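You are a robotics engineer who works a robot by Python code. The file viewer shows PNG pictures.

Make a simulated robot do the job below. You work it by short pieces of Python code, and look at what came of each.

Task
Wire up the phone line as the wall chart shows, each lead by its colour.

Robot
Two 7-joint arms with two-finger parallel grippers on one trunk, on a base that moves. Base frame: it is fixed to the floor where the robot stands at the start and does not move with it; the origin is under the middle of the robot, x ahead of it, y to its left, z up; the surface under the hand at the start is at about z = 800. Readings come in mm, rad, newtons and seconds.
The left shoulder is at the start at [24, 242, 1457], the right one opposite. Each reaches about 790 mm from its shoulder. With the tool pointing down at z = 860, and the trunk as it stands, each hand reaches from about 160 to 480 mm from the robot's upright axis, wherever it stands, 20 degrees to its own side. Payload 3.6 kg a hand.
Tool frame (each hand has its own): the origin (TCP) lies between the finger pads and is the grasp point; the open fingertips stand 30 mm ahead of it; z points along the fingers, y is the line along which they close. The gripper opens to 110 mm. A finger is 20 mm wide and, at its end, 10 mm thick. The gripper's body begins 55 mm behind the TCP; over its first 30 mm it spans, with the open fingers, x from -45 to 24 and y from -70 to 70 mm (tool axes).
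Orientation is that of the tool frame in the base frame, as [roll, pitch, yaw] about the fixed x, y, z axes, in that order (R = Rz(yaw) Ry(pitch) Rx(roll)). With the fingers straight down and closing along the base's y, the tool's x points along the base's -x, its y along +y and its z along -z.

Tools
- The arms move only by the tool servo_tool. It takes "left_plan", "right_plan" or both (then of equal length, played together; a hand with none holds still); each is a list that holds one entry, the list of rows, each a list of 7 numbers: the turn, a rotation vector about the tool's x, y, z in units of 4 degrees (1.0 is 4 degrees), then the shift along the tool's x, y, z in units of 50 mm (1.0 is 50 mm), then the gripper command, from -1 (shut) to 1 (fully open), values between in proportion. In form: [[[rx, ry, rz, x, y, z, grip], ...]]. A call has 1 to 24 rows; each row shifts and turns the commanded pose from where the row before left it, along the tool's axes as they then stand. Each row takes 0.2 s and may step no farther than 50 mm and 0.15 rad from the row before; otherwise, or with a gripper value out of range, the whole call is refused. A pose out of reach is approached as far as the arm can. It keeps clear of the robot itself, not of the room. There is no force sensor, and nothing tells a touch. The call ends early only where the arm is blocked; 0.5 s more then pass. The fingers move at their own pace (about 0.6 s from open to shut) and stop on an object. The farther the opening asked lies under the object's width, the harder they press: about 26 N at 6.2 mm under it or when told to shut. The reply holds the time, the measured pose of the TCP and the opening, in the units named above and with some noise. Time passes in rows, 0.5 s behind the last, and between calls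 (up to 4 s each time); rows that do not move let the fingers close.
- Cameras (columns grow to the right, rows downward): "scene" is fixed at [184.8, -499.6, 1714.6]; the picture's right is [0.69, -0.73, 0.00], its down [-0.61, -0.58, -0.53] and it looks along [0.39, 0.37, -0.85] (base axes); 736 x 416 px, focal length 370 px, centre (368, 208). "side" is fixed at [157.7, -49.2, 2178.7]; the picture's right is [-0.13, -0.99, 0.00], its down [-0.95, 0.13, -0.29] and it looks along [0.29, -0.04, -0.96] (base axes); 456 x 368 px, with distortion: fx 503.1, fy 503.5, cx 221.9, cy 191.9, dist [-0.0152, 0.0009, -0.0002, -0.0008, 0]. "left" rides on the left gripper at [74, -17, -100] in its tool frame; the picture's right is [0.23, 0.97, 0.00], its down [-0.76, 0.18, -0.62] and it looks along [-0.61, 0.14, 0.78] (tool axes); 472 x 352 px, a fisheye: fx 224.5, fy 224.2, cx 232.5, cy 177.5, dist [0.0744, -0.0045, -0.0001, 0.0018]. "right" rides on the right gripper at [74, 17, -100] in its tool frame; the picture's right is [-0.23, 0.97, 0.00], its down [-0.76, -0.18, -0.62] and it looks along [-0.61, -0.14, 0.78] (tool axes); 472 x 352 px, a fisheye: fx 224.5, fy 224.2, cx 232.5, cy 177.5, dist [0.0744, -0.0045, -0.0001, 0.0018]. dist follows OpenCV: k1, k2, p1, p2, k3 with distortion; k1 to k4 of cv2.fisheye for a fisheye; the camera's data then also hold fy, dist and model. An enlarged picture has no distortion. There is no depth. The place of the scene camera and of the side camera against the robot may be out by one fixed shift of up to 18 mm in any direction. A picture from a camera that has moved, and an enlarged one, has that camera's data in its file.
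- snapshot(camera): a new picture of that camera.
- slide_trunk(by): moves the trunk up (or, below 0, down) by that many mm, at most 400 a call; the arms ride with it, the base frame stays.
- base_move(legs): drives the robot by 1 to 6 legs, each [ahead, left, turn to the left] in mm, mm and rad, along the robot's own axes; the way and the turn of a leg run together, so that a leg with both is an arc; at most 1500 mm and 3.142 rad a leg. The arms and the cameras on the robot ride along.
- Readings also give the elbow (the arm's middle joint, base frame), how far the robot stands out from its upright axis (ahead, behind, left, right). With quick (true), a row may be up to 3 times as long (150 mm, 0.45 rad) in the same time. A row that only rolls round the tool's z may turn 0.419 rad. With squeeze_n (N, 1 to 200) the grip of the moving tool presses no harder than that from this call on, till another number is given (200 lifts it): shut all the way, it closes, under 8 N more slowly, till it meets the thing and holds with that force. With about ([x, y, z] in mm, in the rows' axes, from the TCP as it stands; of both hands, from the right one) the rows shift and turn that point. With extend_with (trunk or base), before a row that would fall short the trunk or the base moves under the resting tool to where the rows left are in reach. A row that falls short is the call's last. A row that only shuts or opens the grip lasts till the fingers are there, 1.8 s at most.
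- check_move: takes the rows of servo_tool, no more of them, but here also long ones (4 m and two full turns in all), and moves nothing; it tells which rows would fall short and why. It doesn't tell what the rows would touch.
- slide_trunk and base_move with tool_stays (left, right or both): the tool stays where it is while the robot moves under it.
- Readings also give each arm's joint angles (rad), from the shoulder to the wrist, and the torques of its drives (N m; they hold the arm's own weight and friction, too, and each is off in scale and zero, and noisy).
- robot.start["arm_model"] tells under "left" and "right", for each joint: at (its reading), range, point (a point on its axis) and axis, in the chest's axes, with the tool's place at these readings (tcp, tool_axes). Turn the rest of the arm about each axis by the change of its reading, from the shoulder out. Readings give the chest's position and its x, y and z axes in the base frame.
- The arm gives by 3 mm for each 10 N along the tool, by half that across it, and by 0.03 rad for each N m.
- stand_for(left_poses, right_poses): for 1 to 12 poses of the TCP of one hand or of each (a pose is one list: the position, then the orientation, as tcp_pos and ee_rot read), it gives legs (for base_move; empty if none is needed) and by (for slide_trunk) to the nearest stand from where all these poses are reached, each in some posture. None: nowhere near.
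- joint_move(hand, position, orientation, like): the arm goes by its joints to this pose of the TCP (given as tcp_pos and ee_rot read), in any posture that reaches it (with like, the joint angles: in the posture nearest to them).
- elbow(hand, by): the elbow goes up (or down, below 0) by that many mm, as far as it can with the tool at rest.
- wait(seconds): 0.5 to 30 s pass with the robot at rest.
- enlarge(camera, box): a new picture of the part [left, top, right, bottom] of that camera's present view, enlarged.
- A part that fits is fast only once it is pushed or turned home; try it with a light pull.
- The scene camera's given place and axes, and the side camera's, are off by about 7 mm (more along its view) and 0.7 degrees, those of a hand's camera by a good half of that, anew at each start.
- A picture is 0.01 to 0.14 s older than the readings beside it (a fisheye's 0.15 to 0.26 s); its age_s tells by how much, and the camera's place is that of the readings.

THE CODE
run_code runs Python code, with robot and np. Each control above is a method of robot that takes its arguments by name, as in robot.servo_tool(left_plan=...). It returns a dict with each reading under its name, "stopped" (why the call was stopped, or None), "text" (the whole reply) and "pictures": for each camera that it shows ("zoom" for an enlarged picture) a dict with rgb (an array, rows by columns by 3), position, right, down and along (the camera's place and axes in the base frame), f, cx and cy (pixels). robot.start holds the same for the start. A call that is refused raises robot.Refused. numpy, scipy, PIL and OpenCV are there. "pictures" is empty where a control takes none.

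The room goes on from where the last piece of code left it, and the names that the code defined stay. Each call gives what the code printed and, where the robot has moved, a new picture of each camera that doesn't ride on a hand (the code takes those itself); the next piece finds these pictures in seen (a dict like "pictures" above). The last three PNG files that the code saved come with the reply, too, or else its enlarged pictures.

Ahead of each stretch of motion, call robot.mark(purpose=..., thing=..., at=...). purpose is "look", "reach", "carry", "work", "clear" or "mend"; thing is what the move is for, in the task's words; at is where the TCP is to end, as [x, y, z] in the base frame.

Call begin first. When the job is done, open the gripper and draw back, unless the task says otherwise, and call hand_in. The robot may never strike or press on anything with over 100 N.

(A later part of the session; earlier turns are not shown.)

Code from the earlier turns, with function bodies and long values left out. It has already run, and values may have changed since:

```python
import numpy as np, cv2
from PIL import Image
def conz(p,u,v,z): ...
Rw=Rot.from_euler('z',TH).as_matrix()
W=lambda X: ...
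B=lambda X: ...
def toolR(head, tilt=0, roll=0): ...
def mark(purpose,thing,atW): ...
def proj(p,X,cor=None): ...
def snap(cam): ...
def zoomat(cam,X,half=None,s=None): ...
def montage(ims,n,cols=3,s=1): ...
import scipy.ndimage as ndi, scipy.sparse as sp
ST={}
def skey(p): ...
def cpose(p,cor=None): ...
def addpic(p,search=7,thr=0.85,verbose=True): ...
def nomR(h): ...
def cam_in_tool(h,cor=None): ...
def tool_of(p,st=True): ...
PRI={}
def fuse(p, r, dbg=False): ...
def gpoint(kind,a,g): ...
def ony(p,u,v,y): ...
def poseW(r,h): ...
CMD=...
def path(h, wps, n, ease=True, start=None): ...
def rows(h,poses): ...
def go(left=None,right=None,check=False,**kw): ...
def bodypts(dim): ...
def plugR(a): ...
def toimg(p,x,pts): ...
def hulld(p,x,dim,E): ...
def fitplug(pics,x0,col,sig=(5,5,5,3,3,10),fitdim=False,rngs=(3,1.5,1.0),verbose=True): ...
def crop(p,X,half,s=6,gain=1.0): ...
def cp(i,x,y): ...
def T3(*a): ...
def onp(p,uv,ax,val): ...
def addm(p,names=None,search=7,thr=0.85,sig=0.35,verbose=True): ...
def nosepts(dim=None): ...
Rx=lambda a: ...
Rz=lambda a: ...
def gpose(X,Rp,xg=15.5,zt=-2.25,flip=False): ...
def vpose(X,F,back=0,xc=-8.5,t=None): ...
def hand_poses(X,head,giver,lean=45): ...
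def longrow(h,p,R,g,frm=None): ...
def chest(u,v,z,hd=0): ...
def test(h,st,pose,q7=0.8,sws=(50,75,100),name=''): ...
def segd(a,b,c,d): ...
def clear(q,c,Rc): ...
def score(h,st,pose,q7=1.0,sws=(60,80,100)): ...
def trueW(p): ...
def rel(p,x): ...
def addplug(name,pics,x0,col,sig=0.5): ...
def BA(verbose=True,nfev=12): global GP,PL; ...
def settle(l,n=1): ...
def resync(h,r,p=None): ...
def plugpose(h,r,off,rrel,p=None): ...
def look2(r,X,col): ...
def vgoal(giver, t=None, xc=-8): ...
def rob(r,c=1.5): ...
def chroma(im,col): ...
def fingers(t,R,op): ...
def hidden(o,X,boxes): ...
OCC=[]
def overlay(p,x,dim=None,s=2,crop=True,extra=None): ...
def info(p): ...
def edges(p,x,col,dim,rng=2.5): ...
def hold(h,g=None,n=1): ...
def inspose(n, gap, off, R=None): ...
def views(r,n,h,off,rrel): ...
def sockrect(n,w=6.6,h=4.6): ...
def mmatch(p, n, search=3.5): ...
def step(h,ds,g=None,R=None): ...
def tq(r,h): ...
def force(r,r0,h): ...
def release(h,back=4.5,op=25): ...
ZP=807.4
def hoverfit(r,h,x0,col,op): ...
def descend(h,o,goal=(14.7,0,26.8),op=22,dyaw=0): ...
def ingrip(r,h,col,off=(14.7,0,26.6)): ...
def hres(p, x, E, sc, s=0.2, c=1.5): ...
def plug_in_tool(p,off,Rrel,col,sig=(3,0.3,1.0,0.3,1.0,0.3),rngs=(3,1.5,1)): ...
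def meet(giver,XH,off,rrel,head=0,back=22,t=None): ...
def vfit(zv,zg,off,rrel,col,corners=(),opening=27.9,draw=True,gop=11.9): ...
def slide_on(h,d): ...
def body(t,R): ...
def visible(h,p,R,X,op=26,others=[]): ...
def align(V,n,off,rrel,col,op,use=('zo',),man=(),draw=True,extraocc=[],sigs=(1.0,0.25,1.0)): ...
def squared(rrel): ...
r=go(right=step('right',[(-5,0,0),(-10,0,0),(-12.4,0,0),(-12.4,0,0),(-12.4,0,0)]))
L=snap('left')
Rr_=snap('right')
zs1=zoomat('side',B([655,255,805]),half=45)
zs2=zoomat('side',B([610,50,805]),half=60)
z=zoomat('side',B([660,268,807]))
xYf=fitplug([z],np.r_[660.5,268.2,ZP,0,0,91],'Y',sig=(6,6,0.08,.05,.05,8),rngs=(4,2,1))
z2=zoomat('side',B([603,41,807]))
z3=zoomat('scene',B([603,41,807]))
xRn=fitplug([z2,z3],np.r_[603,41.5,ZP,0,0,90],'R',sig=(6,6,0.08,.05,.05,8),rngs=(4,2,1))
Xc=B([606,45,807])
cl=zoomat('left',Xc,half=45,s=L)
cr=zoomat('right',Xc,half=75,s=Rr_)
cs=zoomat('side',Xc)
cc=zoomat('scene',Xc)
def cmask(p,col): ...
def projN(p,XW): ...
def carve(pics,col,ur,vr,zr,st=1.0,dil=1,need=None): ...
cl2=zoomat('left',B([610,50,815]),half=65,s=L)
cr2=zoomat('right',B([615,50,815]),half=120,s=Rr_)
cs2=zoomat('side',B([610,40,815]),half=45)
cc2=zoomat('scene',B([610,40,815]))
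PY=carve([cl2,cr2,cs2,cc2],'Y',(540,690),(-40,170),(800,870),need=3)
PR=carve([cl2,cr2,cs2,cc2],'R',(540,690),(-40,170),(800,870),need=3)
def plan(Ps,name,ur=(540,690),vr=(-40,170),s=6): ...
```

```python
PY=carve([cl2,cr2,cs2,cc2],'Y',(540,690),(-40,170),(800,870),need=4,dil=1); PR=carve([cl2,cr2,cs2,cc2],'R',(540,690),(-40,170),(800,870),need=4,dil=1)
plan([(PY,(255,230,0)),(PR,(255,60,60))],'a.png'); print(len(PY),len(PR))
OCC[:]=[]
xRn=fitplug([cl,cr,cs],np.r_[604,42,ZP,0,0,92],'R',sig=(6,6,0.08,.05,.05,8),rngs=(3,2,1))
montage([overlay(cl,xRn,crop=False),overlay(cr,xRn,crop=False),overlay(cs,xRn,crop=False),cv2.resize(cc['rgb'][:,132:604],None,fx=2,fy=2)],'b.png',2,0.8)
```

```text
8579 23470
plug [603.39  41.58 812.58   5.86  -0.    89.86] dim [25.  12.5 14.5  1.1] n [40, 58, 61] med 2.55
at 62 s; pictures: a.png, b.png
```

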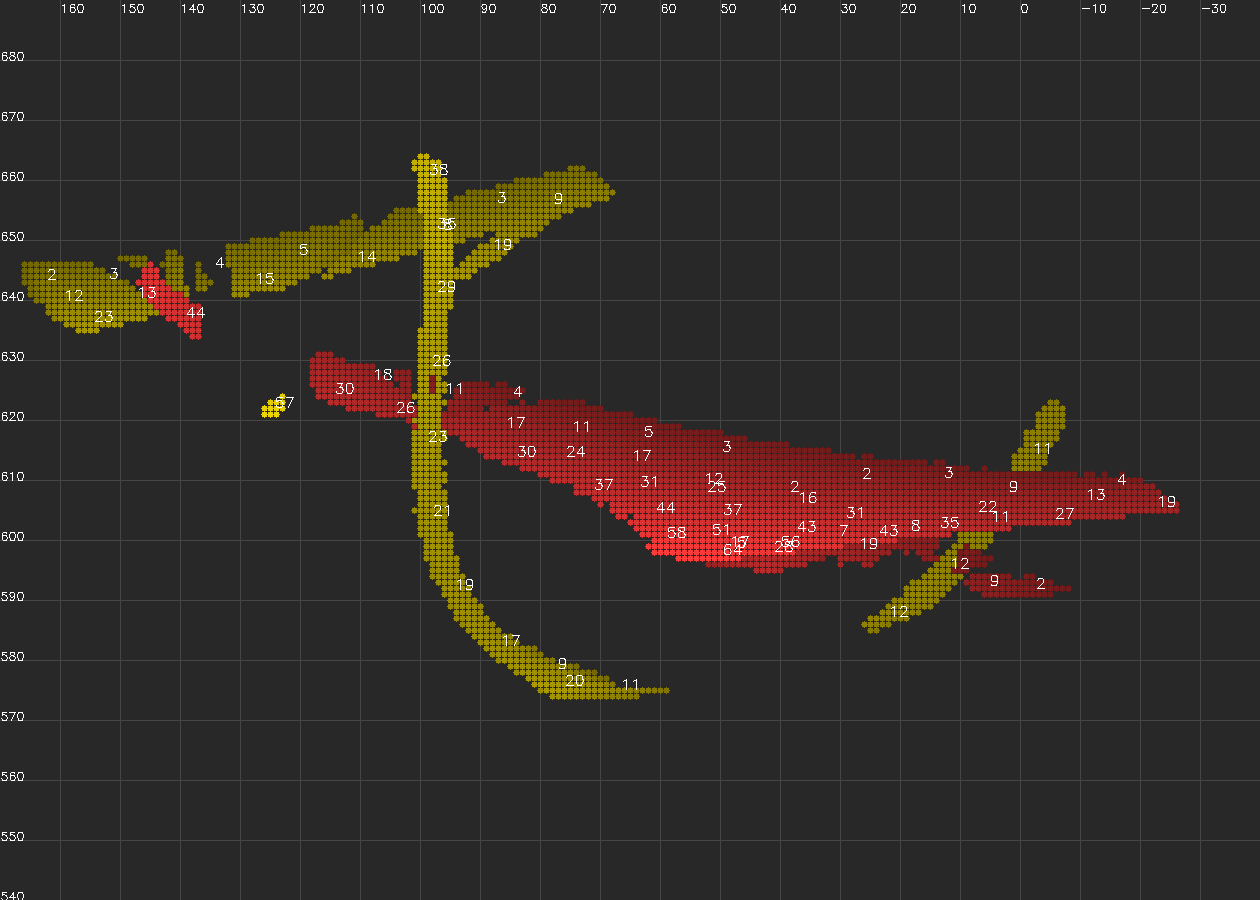

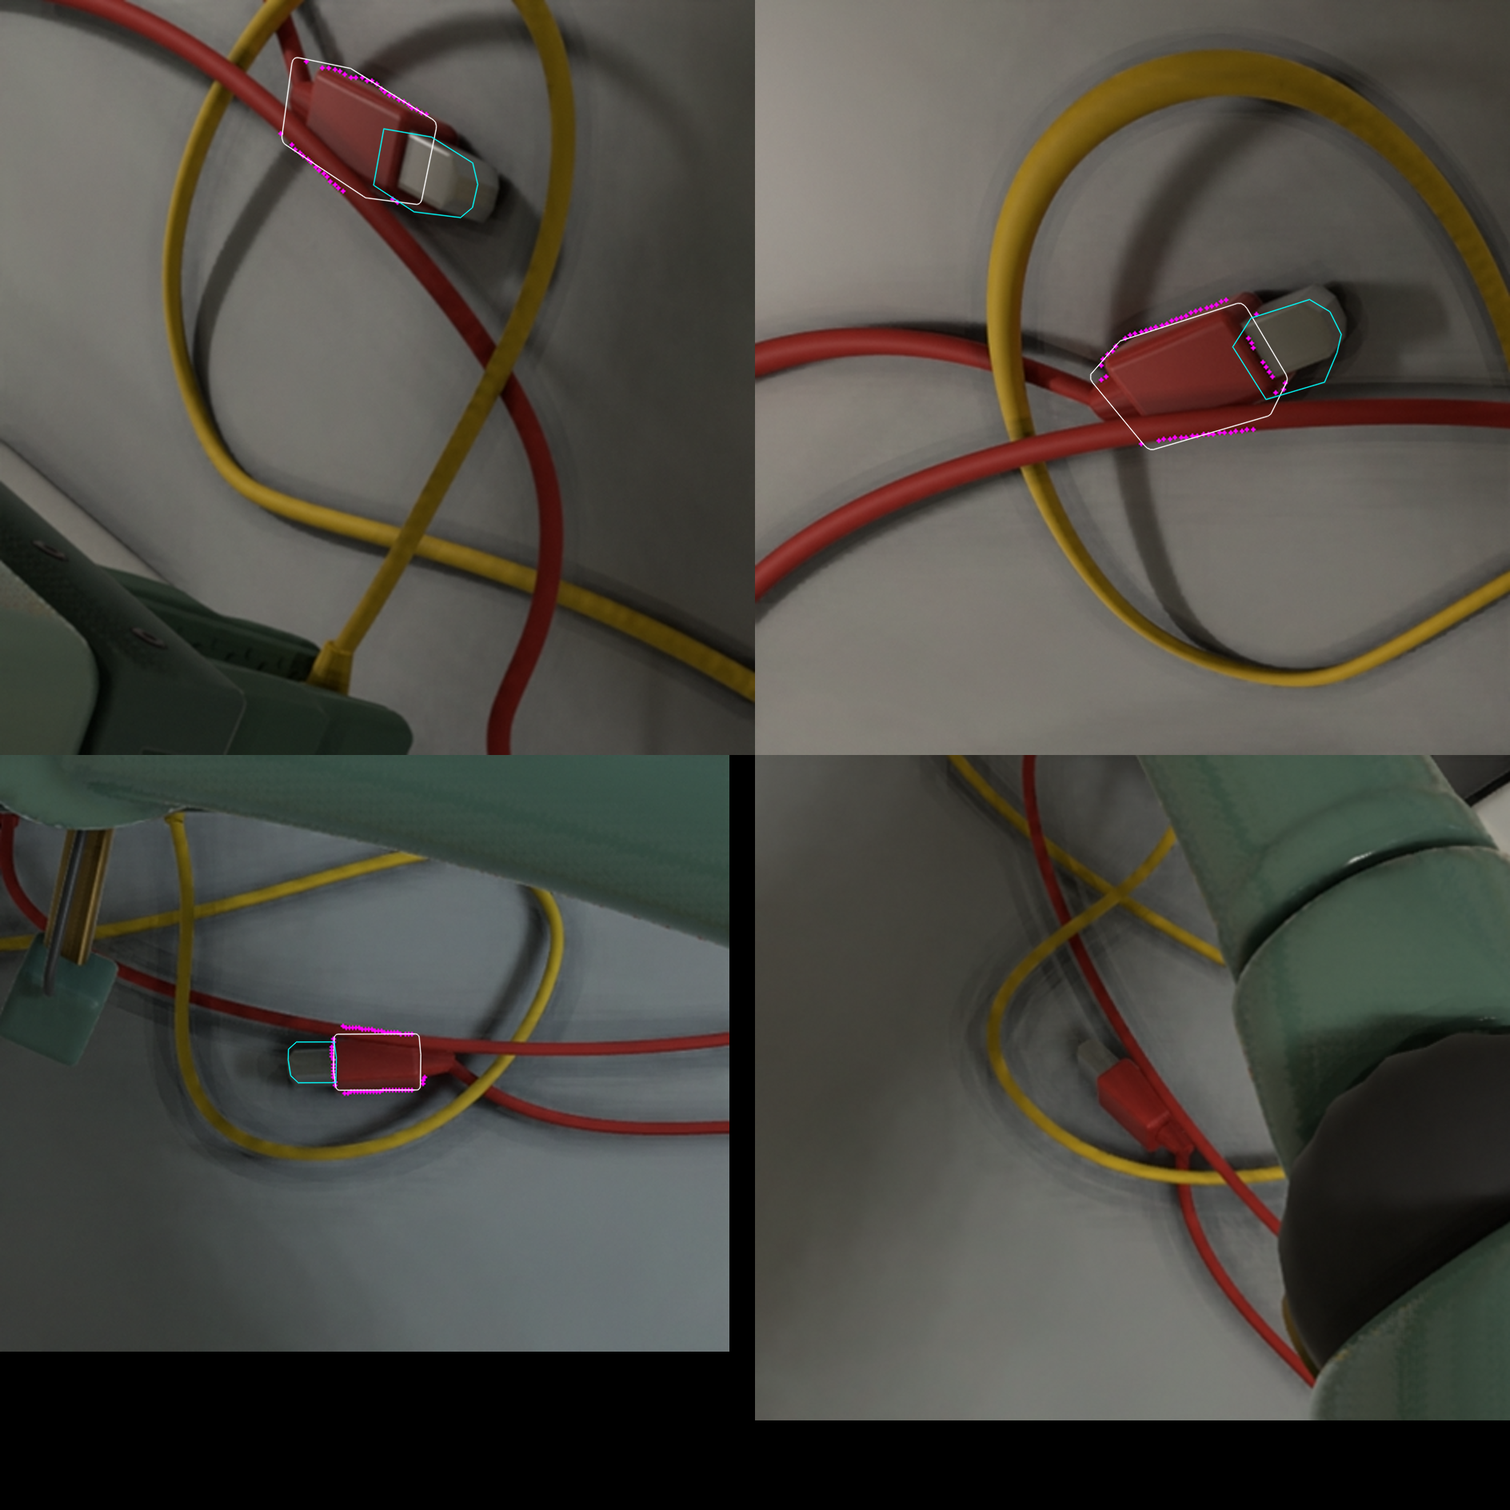

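```python
def segbox(a,b,w=4):
    a=np.array(a,float); b=np.array(b,float); x=(b-a)/np.linalg.norm(b-a); y=np.cross([0,0,1],x); y/=np.linalg.norm(y); R=np.array([x,y,np.cross(x,y)]).T
    return (a,R,np.array([0,-w,-w]),np.array([np.linalg.norm(b-a),w,w]))
RS=[segbox((607.5,10,816),(615.5,72,817),4.5)]
OCC[:]=RS
xRn=fitplug([cl,cr,cs,cc],np.r_[602.5,42,ZP,0,0,92],'R',sig=(6,6,0.08,.05,.05,8),rngs=(2,1.5,1))
montage([overlay(cl,xRn,crop=False),overlay(cr,xRn,crop=False),overlay(cs,xRn,crop=False)],'b.png',3,0.7)
def drawbox(p,bxs,s=2):
    im=cv2.resize(p['rgb'],None,fx=s,fy=s,interpolation=cv2.INTER_CUBIC)
    for t,R,lo,hi in bxs:
        C=[t+R@np.array([x,y,z]) for x in(lo[0],hi[0]) for y in(lo[1],hi[1]) for z in(lo[2],hi[2])]
        for i in range(8):
            for j in range(i):
                if bin(i^j).count('1')==1:
                    q=np.array([proj(p,B(C[i]+(C[j]-C[i])*f)) for f in np.linspace(0,1,8)]); cv2.polylines(im,[((q+.5)*s).astype(np.int32)],False,(255,255,0),1)
    return im
tR,RR=trueW(Rr_); tL,RL=trueW(L)
zg=zoomat('left',B(tR+RR@[0,0,-60]),half=95,s=L); zg2=zoomat('side',B(tL+RL@[0,0,-60]),half=45)
montage([drawbox(zg,body(tR,RR)),drawbox(zg2,body(tL,RL))],'a.png',2)
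```

```text
plug [603.27  41.48 809.06   0.01   0.01  91.27] dim [25.  12.5 14.5  1.1] n [26, 29, 36, 39] med 1.88
at 62 s; pictures: b.png, a.png
```

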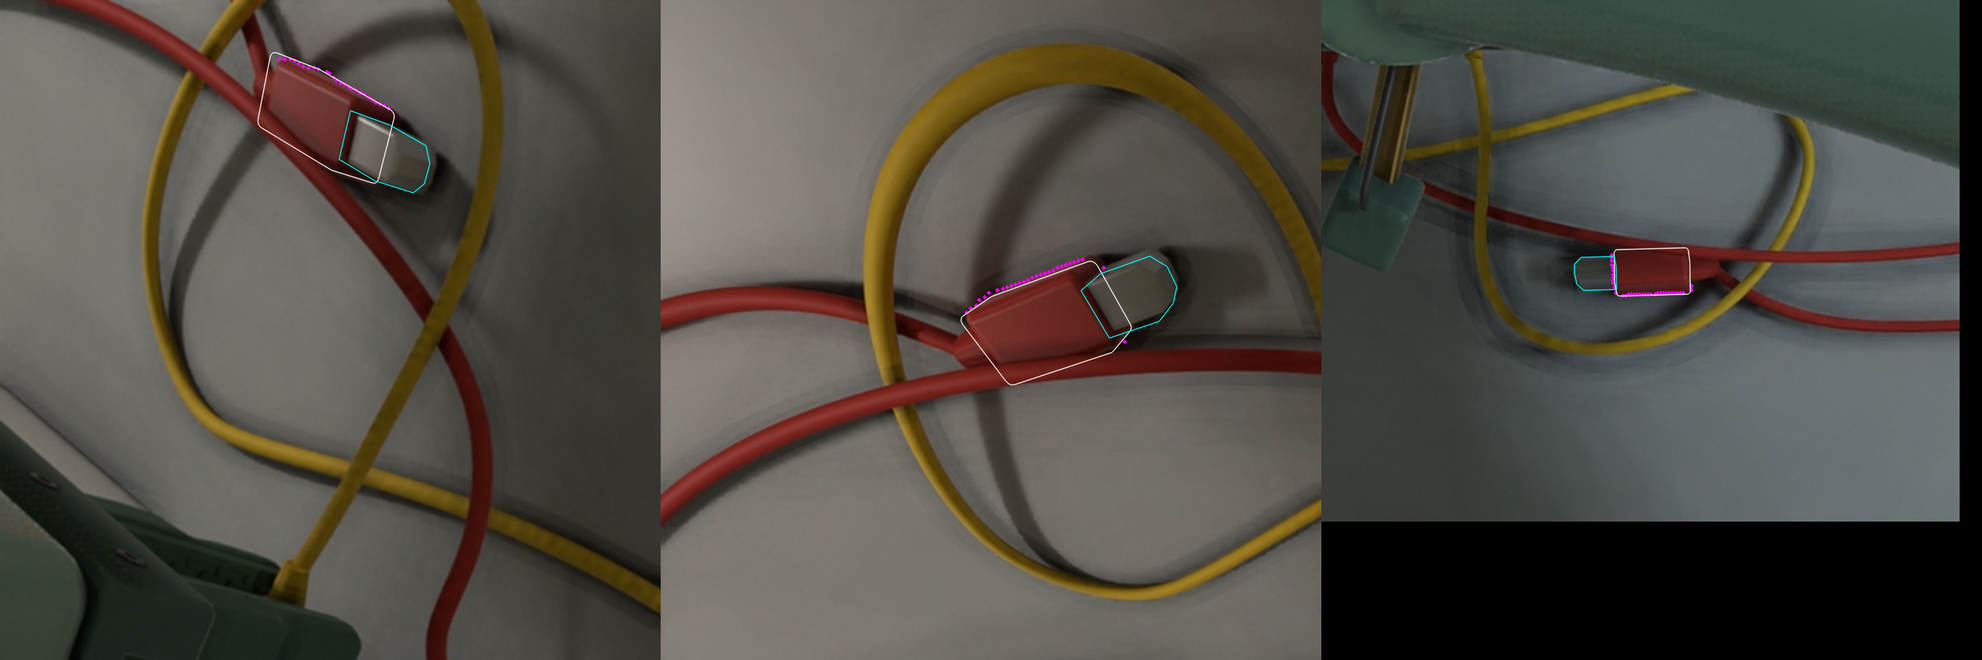

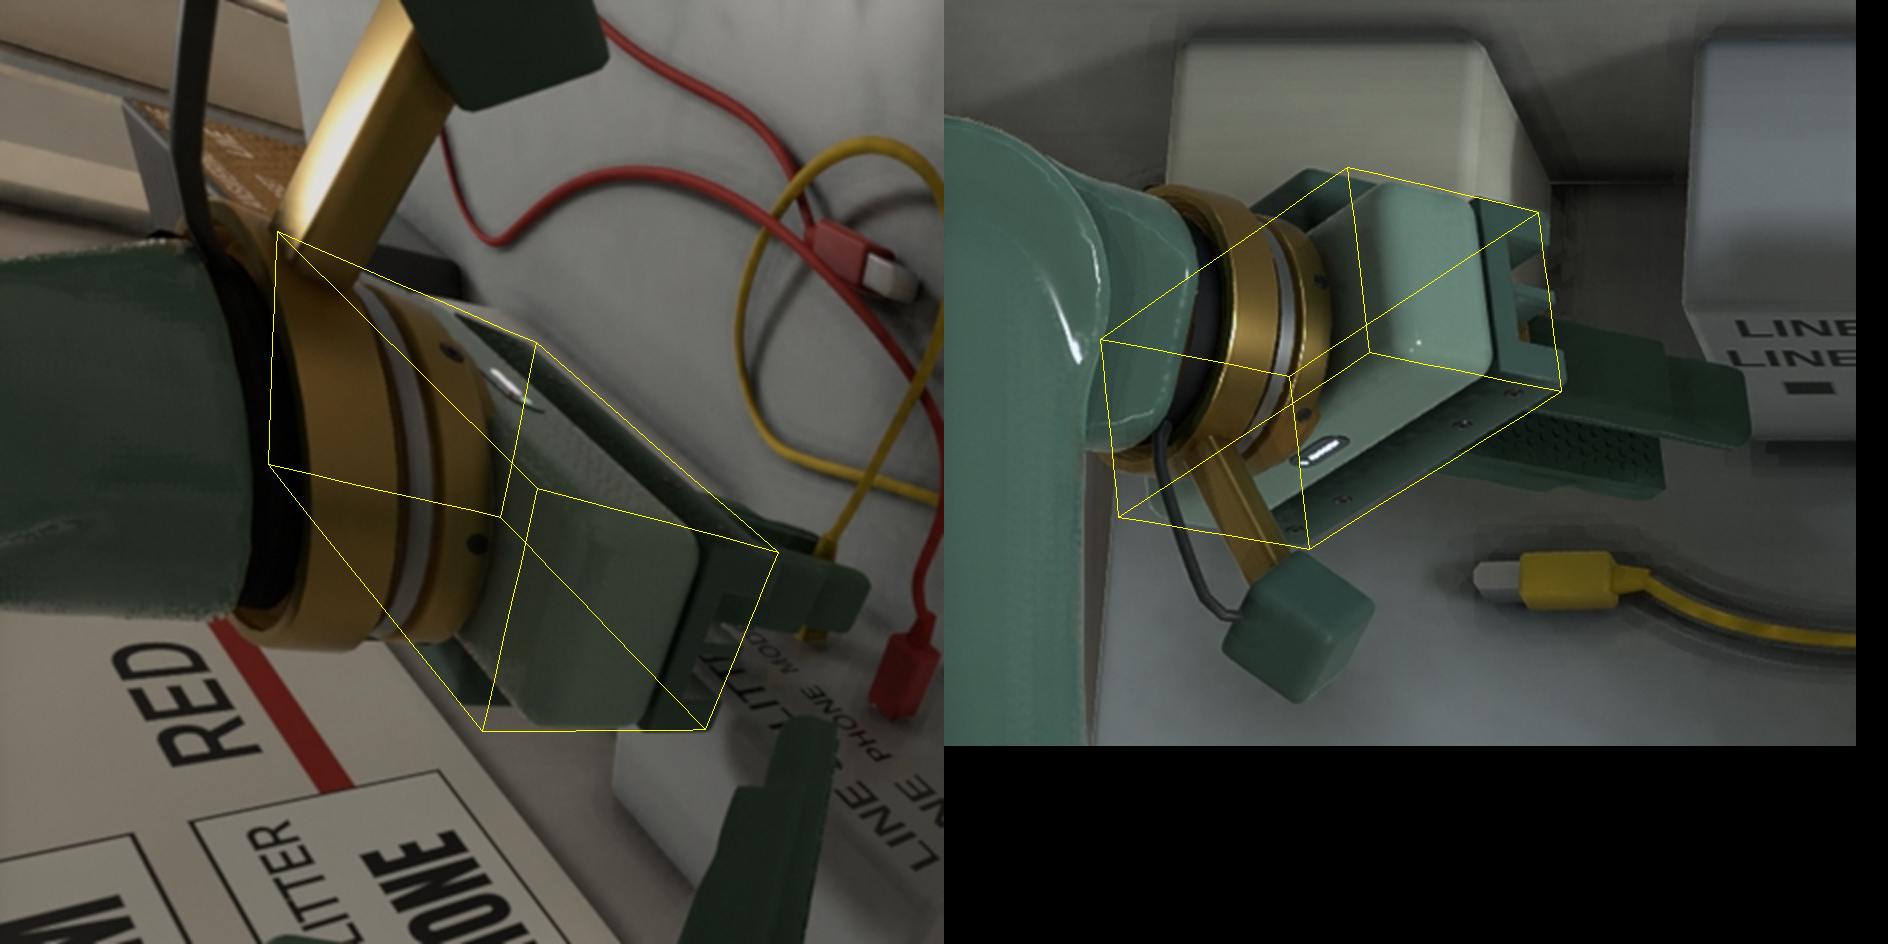

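```python
def handpts(h,p,R,op):
    ct,_=cam_in_tool(h); bx=fingers(p,R,op)+body(p,R)+[(p,R,ct-[17,17,22],ct+[17,17,10]),(p,R,np.array([-45,-42,-250.]),np.array([42,42,-105.])),(p,R,np.array([30,min(0,ct[1])-8,-150.]),np.array([74,max(0,ct[1])+8,-105.]))]
    P=[]
    for t,R_,lo,hi in bx:
        g=np.stack(np.meshgrid(*[np.linspace(lo[i],hi[i],max(2,int((hi[i]-lo[i])/9)+1)) for i in range(3)],indexing='ij'),-1).reshape(-1,3); P.append(t+g@R_.T)
    return np.vstack(P)
from scipy.spatial import cKDTree
def clear2(l,r_): return np.array([cKDTree(handpts('left',*a)).query(handpts('right',*b))[0].min() for a,b in zip(l,r_)]).round()
BOXES={'outlet':((703.4,278,800),(790,368,903)),'splitter':((703.4,71,800),(790,224,903)),'router':((703.3,-200,800),(790,12,903)),'am':((702.9,-440,800),(790,-255,903))}
def clearbox(h,l):
    out=[]
    for a in l:
        P=handpts(h,*a); out.append(min(np.linalg.norm(np.maximum(np.maximum(np.array(lo)-P,P-np.array(hi)),0),axis=1).min() for lo,hi in BOXES.values()))
    return np.array(out).round(1)
TA=3
XH=np.array([608,10,888.]); Rp_,F_=hand_poses(XH,0,'left'); pw,Rwait=vpose(XH,F_,140,xc=-9,t=TA)
rel_=release('right',back=3.0); p1=rel_[-1][0]; R1=rel_[-1][1]; up=p1-R1[:,2]*38
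rp=rel_+path('right',[(up,R1,25),(up+[-35,-45,45],Rx(12)@toolR(0,9),26),(pw,Rwait,27)],12,start=(p1,R1,25))
Rg=toolR(91); hov=np.array([602.5,80,864.])
lp=hold('left',n=5)+path('left',[(np.array([622,150,915.]),Rz(55)@Rx(-15)@toolR(0),12),(hov,Rg,1)],11)
rp=settle(rp,3); lp=settle(lp,2)
print(len(lp),len(rp),clear2(lp,rp),clearbox('left',lp),clearbox('right',rp))
go(left=lp,right=rp,check=True);
```

```text
18 18 [39. 39. 39. 39. 43. 63. 76. 84. 80. 76. 68. 60. 61. 67. 65. 58. 58. 58.] [41.7 41.7 41.7 41.7 41.7 44.3 45.9 44.1 45.2 49.5 55.4 61.6 66.5 56.8 51.9 50.4 50.4 50.4] [  9.9   9.9   9.9  12.2  18.9  31.8  48.9  63.7  72.5  84.2  95.1 104.6 112.4 117.  118.7 118.7 118.7 118.7]
Traceback (most recent call last):
  File "code80", line 23, in <module>
    go(left=lp,right=rp,check=True);
    ~~^^^^^^^^^^^^^^^^^^^^^^^^^^^^^
  File "code27", line 26, in go
    if left: a['left_plan']=[rows('left',left)]
                             ~~~~^^^^^^^^^^^^^
  File "code27", line 20, in rows
    assert np.linalg.norm(rv)<0.15 or (np.linalg.norm(rv[:2])<1e-6 and abs(rv[2])<0.41),rv
           ^^^^^^^^^^^^^^^^^^^^^^^^^^^^^^^^^^^^^^^^^^^^^^^^^^^^^^^^^^^^^^^^^^^^^^^^^^^^
AssertionError: [-0.08 -0.07 -0.12]
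at 62 s; pictures: none, as the robot has not moved
```

```python
rp=rel_+path('right',[(up,R1,25),(up+[-35,-45,45],Rx(12)@toolR(0,9),26),(pw,Rwait,27)],12,start=(p1,R1,25))
lp=hold('left',n=3)+path('left',[(np.array([622,160,918.]),Rz(52)@Rx(-18)@toolR(0),12),(hov,Rg,1)],14)
lp=settle(lp,2); rp=settle(rp,len(lp)-len(rp))
print(len(lp),len(rp),clear2(lp,rp),clearbox('left',lp),clearbox('right',rp))
go(left=lp,right=rp,check=True);
```

```text
19 19 [39. 39. 39. 34. 35. 50. 57. 69. 63. 68. 66. 64. 69. 77. 76. 64. 58. 58. 58.] [41.7 41.7 41.7 43.9 46.6 45.9 45.5 46.8 49.8 54.  58.9 63.7 68.3 62.1 55.4 51.9 50.4 50.4 50.4] [  9.9   9.9   9.9  12.2  18.9  31.8  48.9  63.7  72.5  84.2  95.1 104.6 112.4 117.  118.7 118.7 118.7 118.7 118.7]
every row is in reach
at 62 s; pictures: scene, side
```

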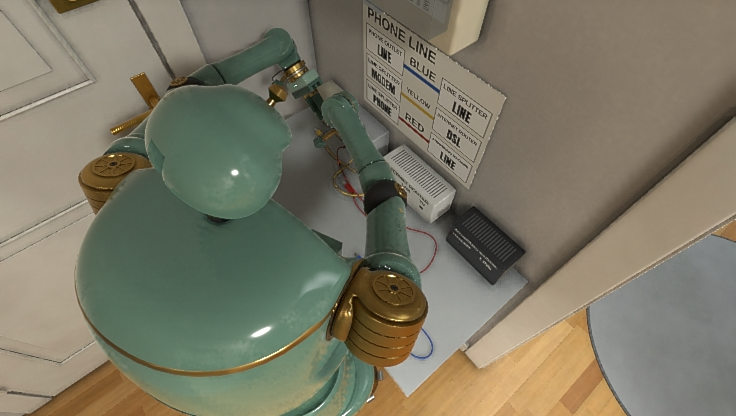

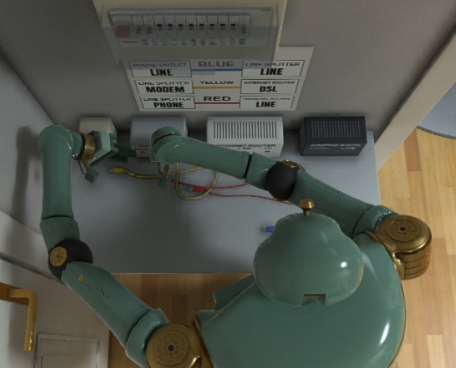

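```python
mark('clear','yellow lead plug in splitter MODEM',up)
r=go(right=rel_+[(p1-R1[:,2]*16,R1,25),(up,R1,25)])
rp=path('right',[(up+[-35,-45,45],Rx(12)@toolR(0,9),26),(pw,Rwait,27)],10)
lp=settle(path('left',[(np.array([622,160,918.]),Rz(52)@Rx(-18)@toolR(0),12),(hov,Rg,1)],14),1); rp=settle(rp,len(lp)-len(rp))
c=clear2(lp,rp); print(c); assert c.min()>25
mark('reach','red lead near plug',hov)
r=go(left=lp,right=rp)
S=snap('left'); fuse(S,r,True); ST[skey(S)]=PRI[skey(S)]; z=zoomat('left',B([604,55,808]),half=50,s=S)
S2=snap('right'); fuse(S2,r,True); z2=zoomat('right',B([604,55,808]),half=40,s=S2)
OCC[:]=fingers(*trueW(S),1)+RS
x=fitplug([z],np.r_[603,41.5,ZP,0,0,91],'R',sig=(4,4,0.08,.05,.05,4),rngs=(2.5,1.5,1))
montage([overlay(z,x,crop=False),overlay(z2,x,crop=False)],'a.png',2)
```

```text
t 63.9 stopped: None base [164.6, -218.6, 0.3] chest [214.9, -202.5, 1195.2]
  left tcp [651.98 230.79 950.  ] rpy [-42.09   0.06  10.06] open 26.0 elbow [ 352.  290. 1118.] sw 75 q [ 1.41  0.53 -1.26  0.86  2.58 -1.81  0.56]
  right tcp [668.91 101.6  905.7 ] rpy [  0.21 -12.32  -0.04] open 24.9 elbow [ 547. -172. 1054.] sw 41 q [ 1.16 -0.29 -0.92  0.92  1.17 -2.14  2.05]
  err right [-0.26  0.51  1.35] [ 0.2  -0.32  0.  ]
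[ 55.  75.  85.  99. 104. 111. 105. 105. 108. 104.  89.  76.  64.  58.  58.]
t 67.1 stopped: None base [164.6, -218.6, 0.3] chest [215.7, -203.1, 1194.0]
  left tcp [601.56  78.12 863.6 ] rpy [ 0.09  0.06 90.73] open 0.0 elbow [ 392.  255. 1147.] sw 103 q [ 1.6   0.36 -1.85  1.57  1.89 -1.48  2.83]
  right tcp [ 589.95 -107.73 1002.5 ] rpy [45.24 -2.18 -2.39] open 26.9 elbow [ 507. -415.  915.] sw 24 q [ 0.46  0.32 -0.33  2.42  1.62 -2.15  2.14]
  err left [-0.94 -1.88 -0.4 ] [-0.06  0.09 -0.27]
  err right [-0.47 -1.92 -1.31] [ 0.2  -0.06 -0.26]
  cam [601.78  79.52 864.28] tcp [601.56  78.12 863.6 ] fk [601.48  78.51 865.09] [-0.17 -0.04 -0.1 ] [-0.1  -0.04  0.07]
  cam [ 589.22 -107.36 1002.16] tcp [ 589.95 -107.73 1002.5 ] fk [ 589.63 -107.42 1003.95] [ 0.06  0.07 -0.  ] [ 0.09 -0.02  0.04]
plug [603.52  40.43 807.41   0.     0.    92.96] dim [25.  12.5 14.5  1.1] n [38] med 0.14
at 67 s; pictures: scene, side, a.png
```

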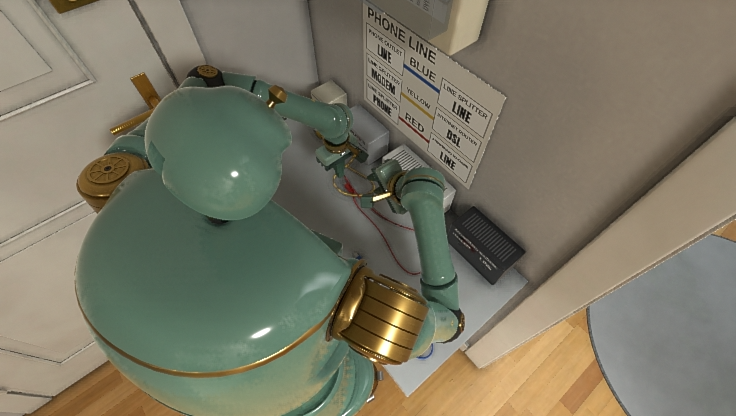

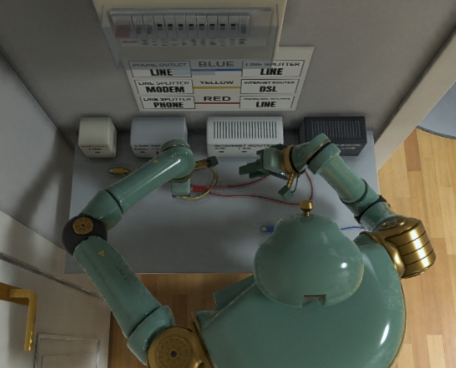

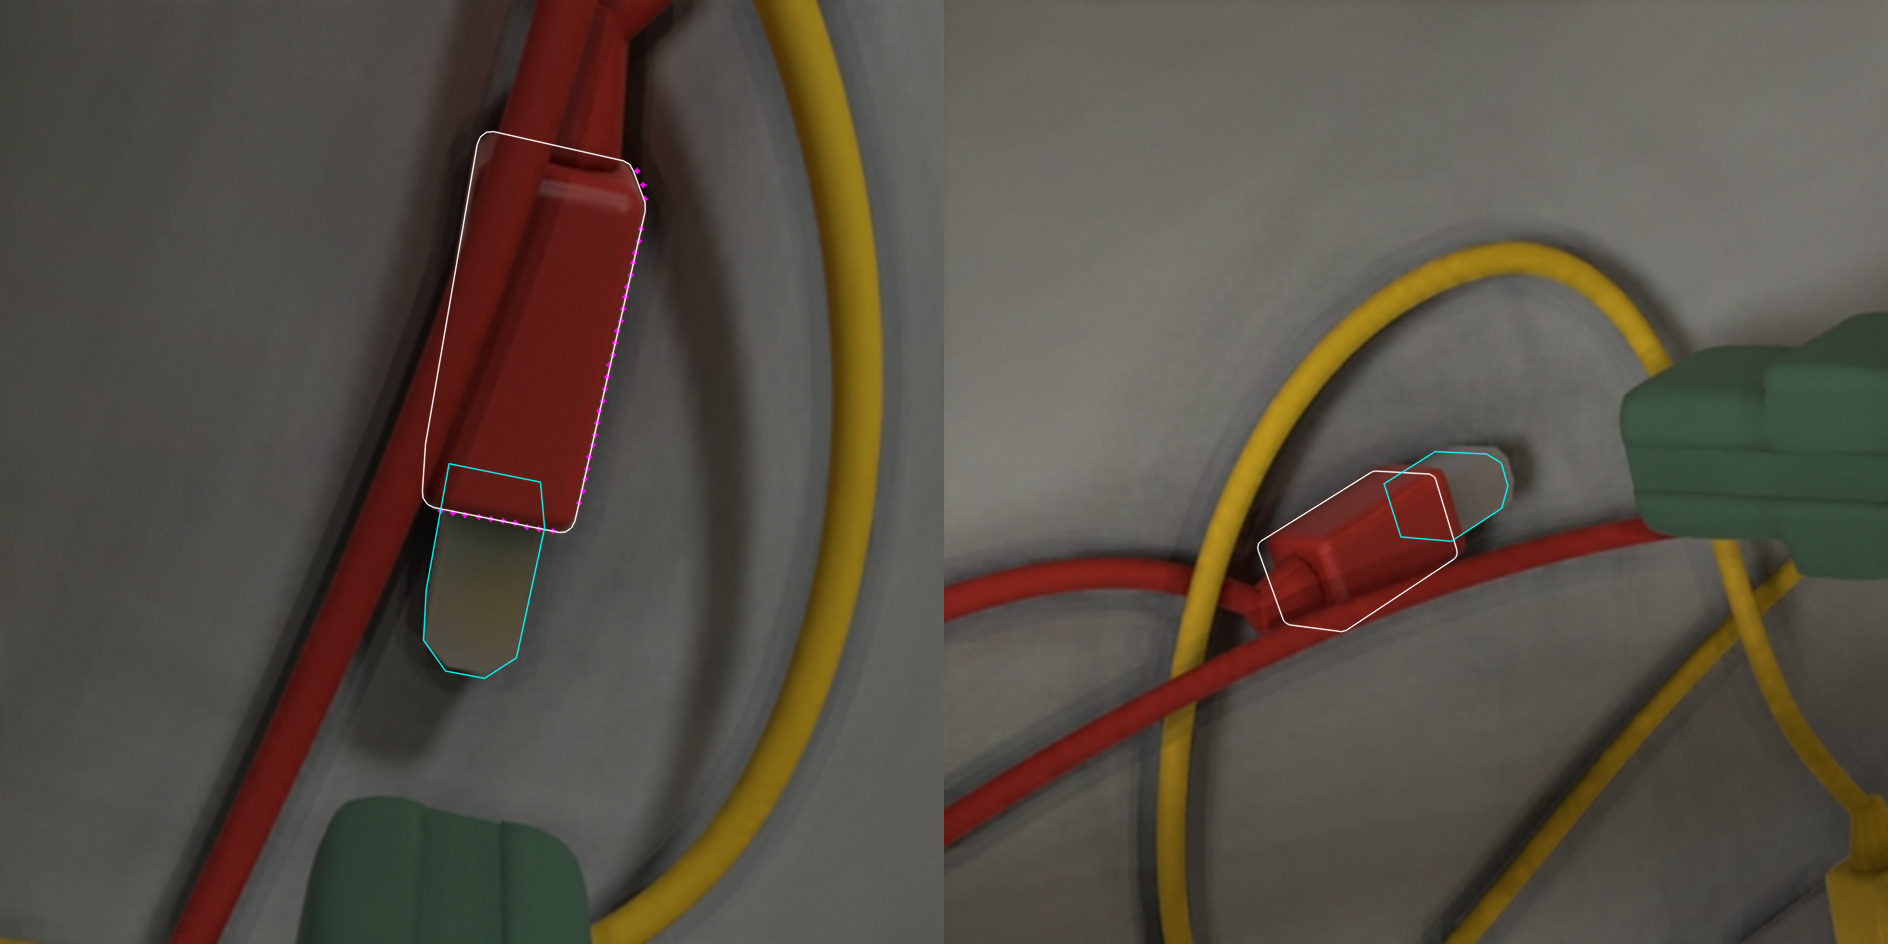

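```python
OCC[:]=fingers(*trueW(S),1)+[segbox((606,10,817),(614.5,72,817),3.5)]
x2=fitplug([z,z2,cs],np.r_[603.3,41.5,ZP,0,0,92.5],'R',sig=(4,4,0.3,.05,.5,4),rngs=(2,1.5,1))
for zz in(817,820): print([W(conz(z,u/2,v/2,zz)).round(1) for u,v in((562,0),(505,200),(440,400),(355,580),(275,760),(195,940))])
print([W(conz(z,u/2,v/2,818)).round(1) for u,v in((857,400),(845,580),(800,720),(730,840),(620,935))])
zw=zoomat('left',B([604,70,808]),half=80,s=S)
montage([overlay(z,x2,crop=False),drawbox(zw,[(np.array([603,79.5,804.]),np.eye(3),np.array([-10,-10,12.]),np.array([10,10,16.]))])],'a.png',2)
print(rel(S,x2))
```

```text
plug [603.41  41.99 807.5    0.01  -0.88  93.3 ] dim [25.  12.5 14.5  1.1] n [37, 39, 36] med 0.98
[array([607.5,  17.4, 817. ]), array([608.2,  29.9, 817. ]), array([609.6,  44.2, 817. ]), array([613. ,  59.2, 817. ]), array([616.5,  76.1, 817. ]), array([620.5,  95.4, 817. ])]
[array([607.7,  17.2, 820. ]), array([608.4,  29.4, 820. ]), array([609.7,  43.4, 820. ]), array([613.1,  58.1, 820. ]), array([616.5,  74.7, 820. ]), array([620.4,  93.5, 820. ])]
[array([579.1,  36.3, 818. ]), array([575. ,  49.4, 818. ]), array([574.4,  61.4, 818. ]), array([576.5,  73.4, 818. ]), array([583.1,  84.9, 818. ])]
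(array([36.88, -1.36, 56.43]), array([[-1.  ,  0.04,  0.01],
       [ 0.04,  1.  ,  0.  ],
       [-0.01,  0.  , -1.  ]]))
at 67 s; pictures: a.png
```

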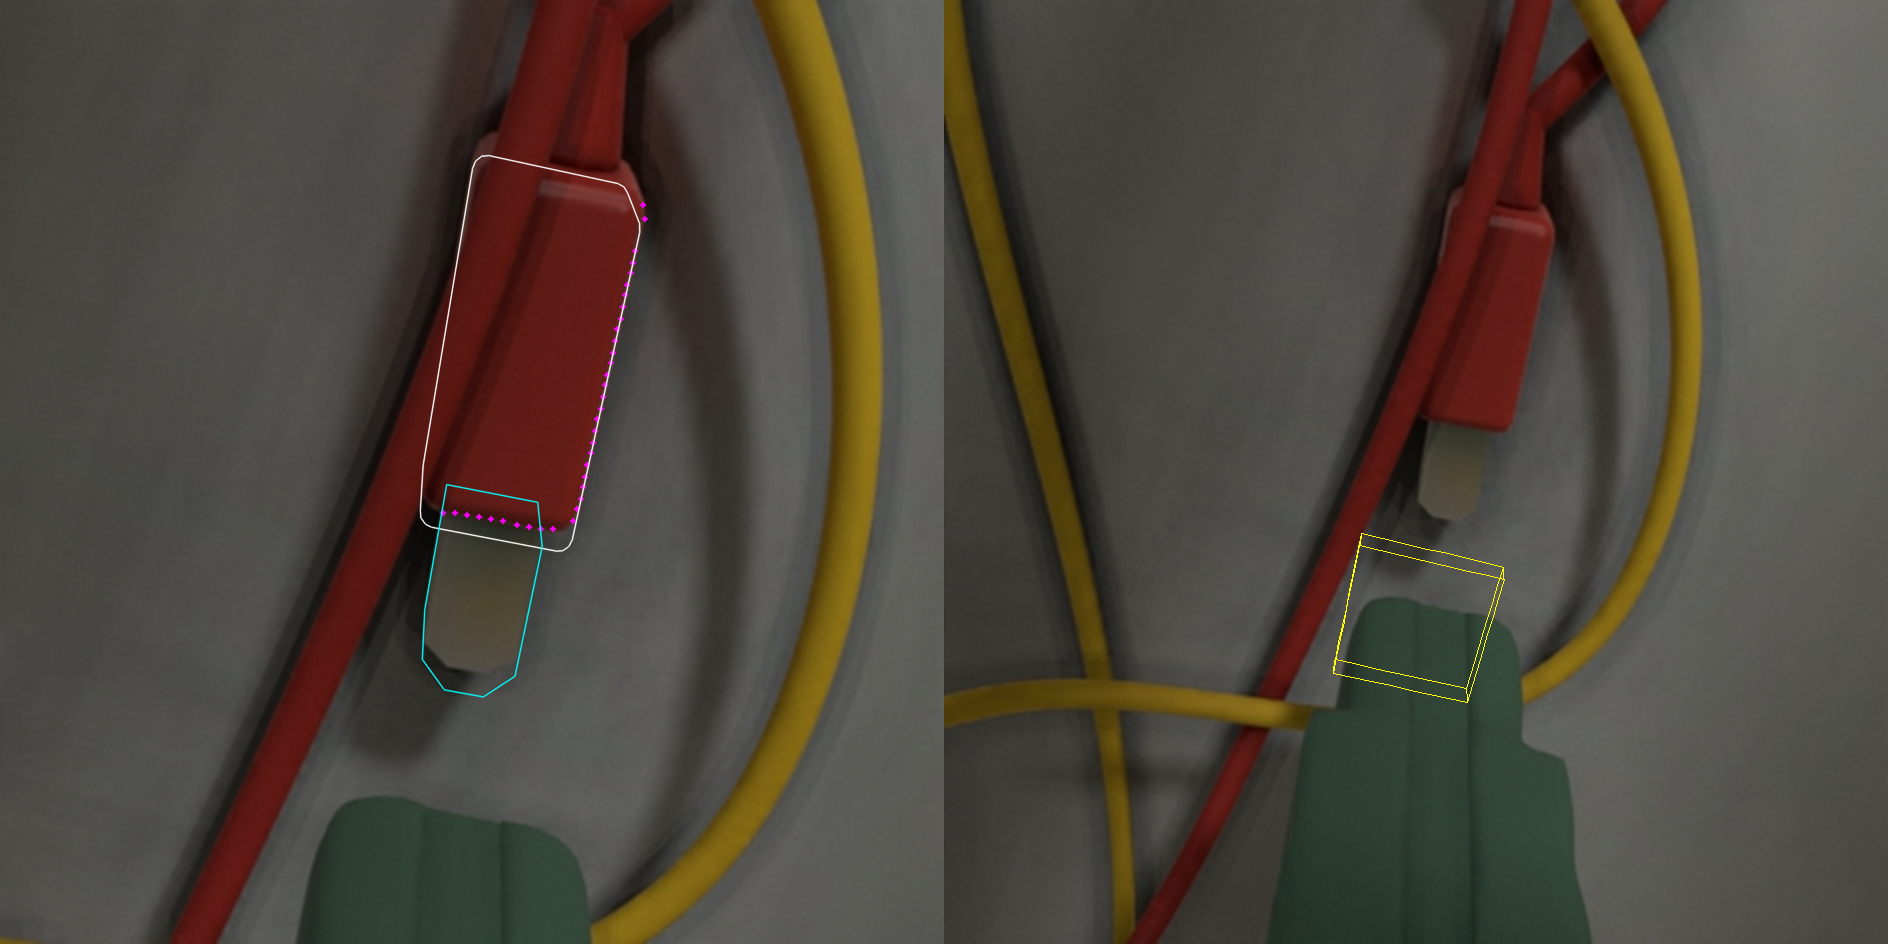

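```python
o,Rr=rel(S,x); print(o,np.degrees(np.arctan2(Rr[1,0],-Rr[0,0])))
p,R,_=CMD['left']; R1=Rz(2.2)@R; Xc_=p+R@o; pg=Xc_-R1@[14.7,0,26.8]; pa=Xc_-R1@[38.5,0,26.8]; print(pg,pa)
lp=[(pa+[0,0,20],R1,1),(pa+[0,0,8],R1,1),(pa+[0,0,1.5],R1,1),(pa,R1,19.5),(pa,R1,19.5),(pa+(pg-pa)*.45,R1,19.5),(pa+(pg-pa)*.85,R1,19.5),(pg,R1,19.5),(pg,R1,19.5)]
mark('reach','red lead near plug',pg)
r=go(left=lp)
S=snap('left'); fuse(S,r,True); ST[skey(S)]=PRI[skey(S)]; z=zoomat('left',B([604,45,808]),half=55,s=S)
S2=snap('right'); fuse(S2,r,True); z2=zoomat('right',B([604,55,808]),half=40,s=S2)
OCC[:]=fingers(*trueW(S),19.5)
x=fitplug([z],x,'R',sig=(2,2,0.08,.05,.05,2),rngs=(1.5,1)); print(rel(S,x))
montage([overlay(z,x,crop=False),overlay(z2,x,crop=False)],'a.png',2)
```

```text
[38.43 -1.45 56.51] 2.180944434537334
[603.8   56.28 834.29] [602.47  80.04 834.29]
t 69.1 stopped: None base [164.6, -218.6, 0.3] chest [215.6, -203.0, 1194.0]
  left tcp [601.91  53.24 835.2 ] rpy [ 0.38  0.   93.48] open 18.9 elbow [ 406.  241. 1130.] sw 102 q [ 1.54  0.29 -1.87  1.52  1.83 -1.44  2.9 ]
  right tcp [ 589.84 -107.64 1002.5 ] rpy [45.24 -2.18 -2.39] open 26.9 elbow [ 507. -415.  915.] sw 24 q [ 0.46  0.32 -0.33  2.42  1.62 -2.15  2.14]
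  err left [-1.89 -3.03  0.91] [-0.02  0.38  0.28]
  cam [601.87  55.26 834.99] tcp [601.91  53.24 835.2 ] fk [602.7   54.88 835.72] [0.08 0.13 0.07] [ 0.09 -0.08  0.06]
  cam [ 589.1  -107.27 1002.26] tcp [ 589.84 -107.64 1002.5 ] fk [ 589.53 -107.35 1004.  ] [ 0.06  0.07 -0.01] [ 0.09 -0.03  0.04]
plug [605.02  31.66 808.52  -0.3    0.    84.11] dim [25.  12.5 14.5  1.1] n [61] med 1.02
(array([22.73, -1.91, 26.57]), array([[-0.99, -0.16, -0.  ],
       [-0.16,  0.99,  0.01],
       [-0.  ,  0.01, -1.  ]]))
at 69 s; pictures: scene, side, a.png
```

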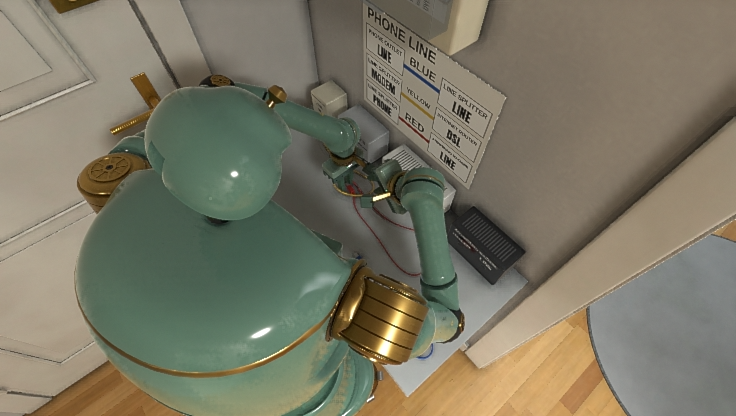

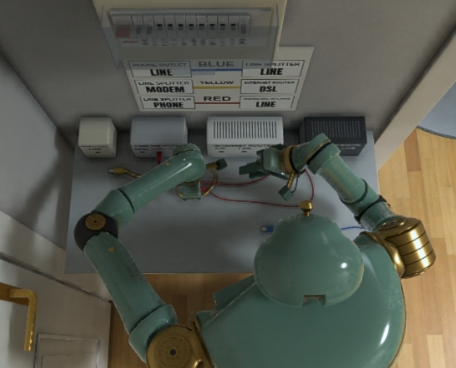

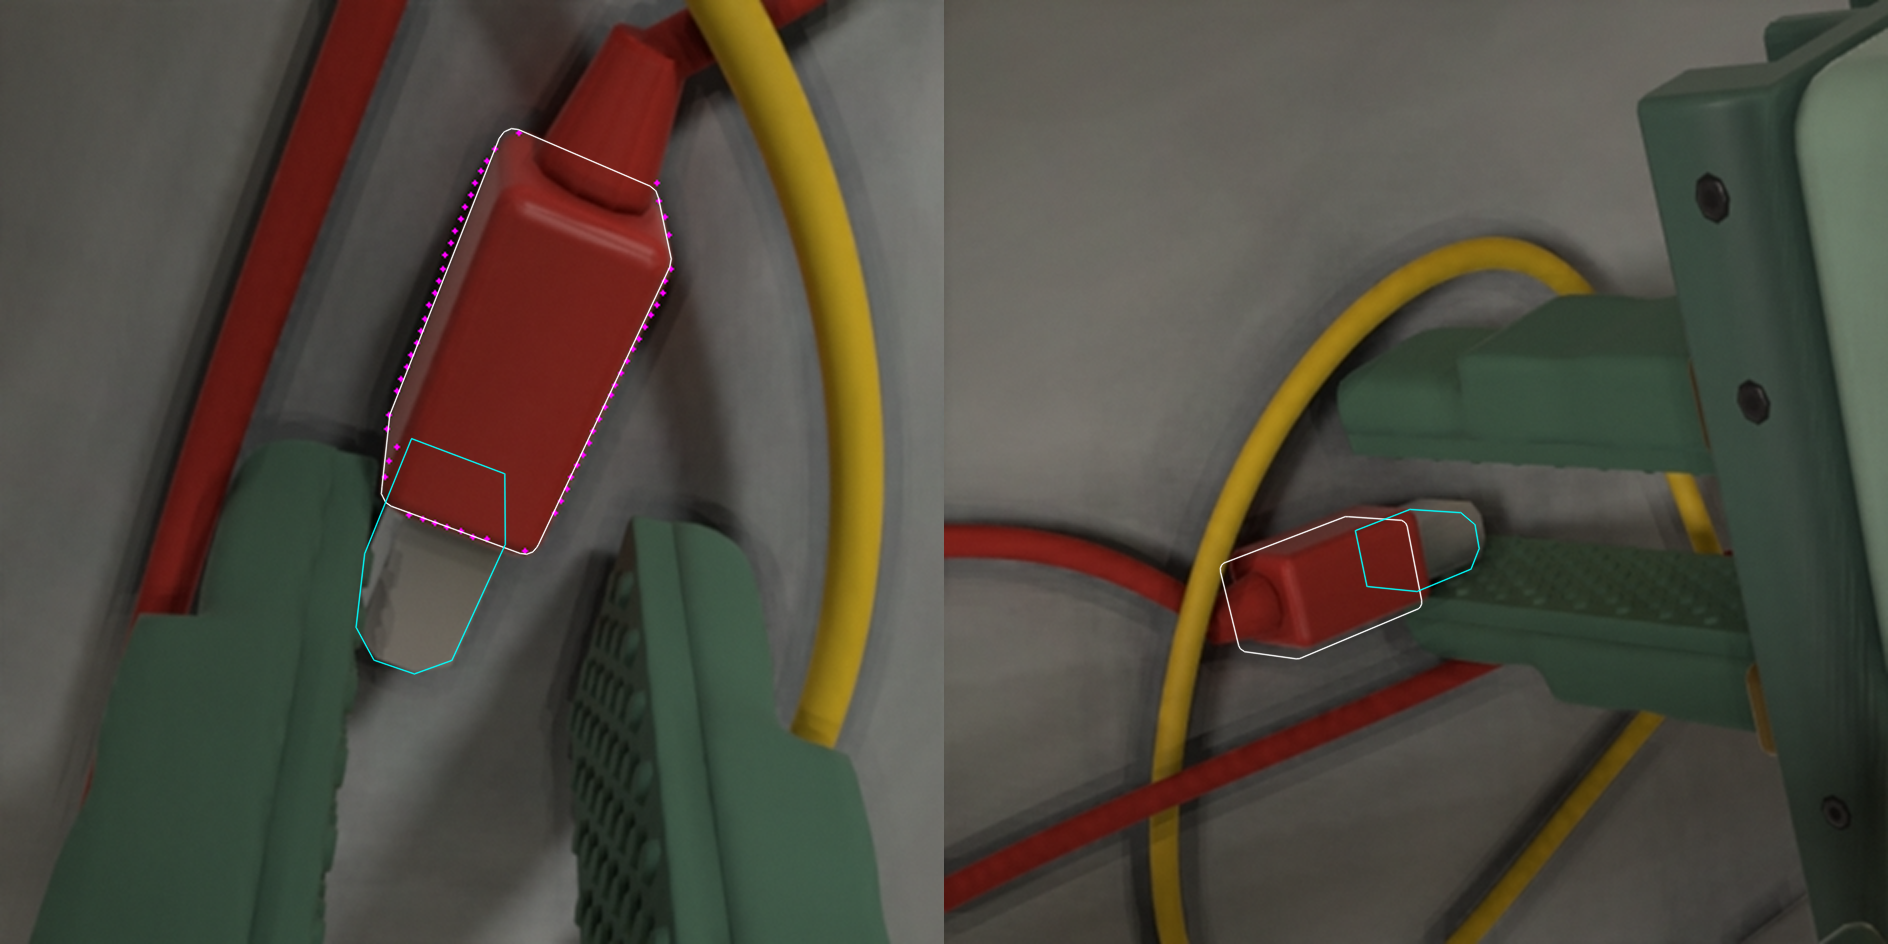

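```python
x=fitplug([z],x,'R',sig=(3,3,2,5,5,3),rngs=(1.5,1)); o,Rr=rel(S,x); print(o); dy=np.degrees(np.arctan2(Rr[1,0],-Rr[0,0])); print(dy)
montage([overlay(z,x,crop=False),overlay(z2,x,crop=False)],'a.png',2)
```

```text
plug [605.25  31.19 809.81  -1.9    0.27  84.06] dim [25.  12.5 14.5  1.1] n [63] med 0.38
[23.21 -2.1  25.29]
-9.389238421994166
at 69 s; pictures: a.png
```

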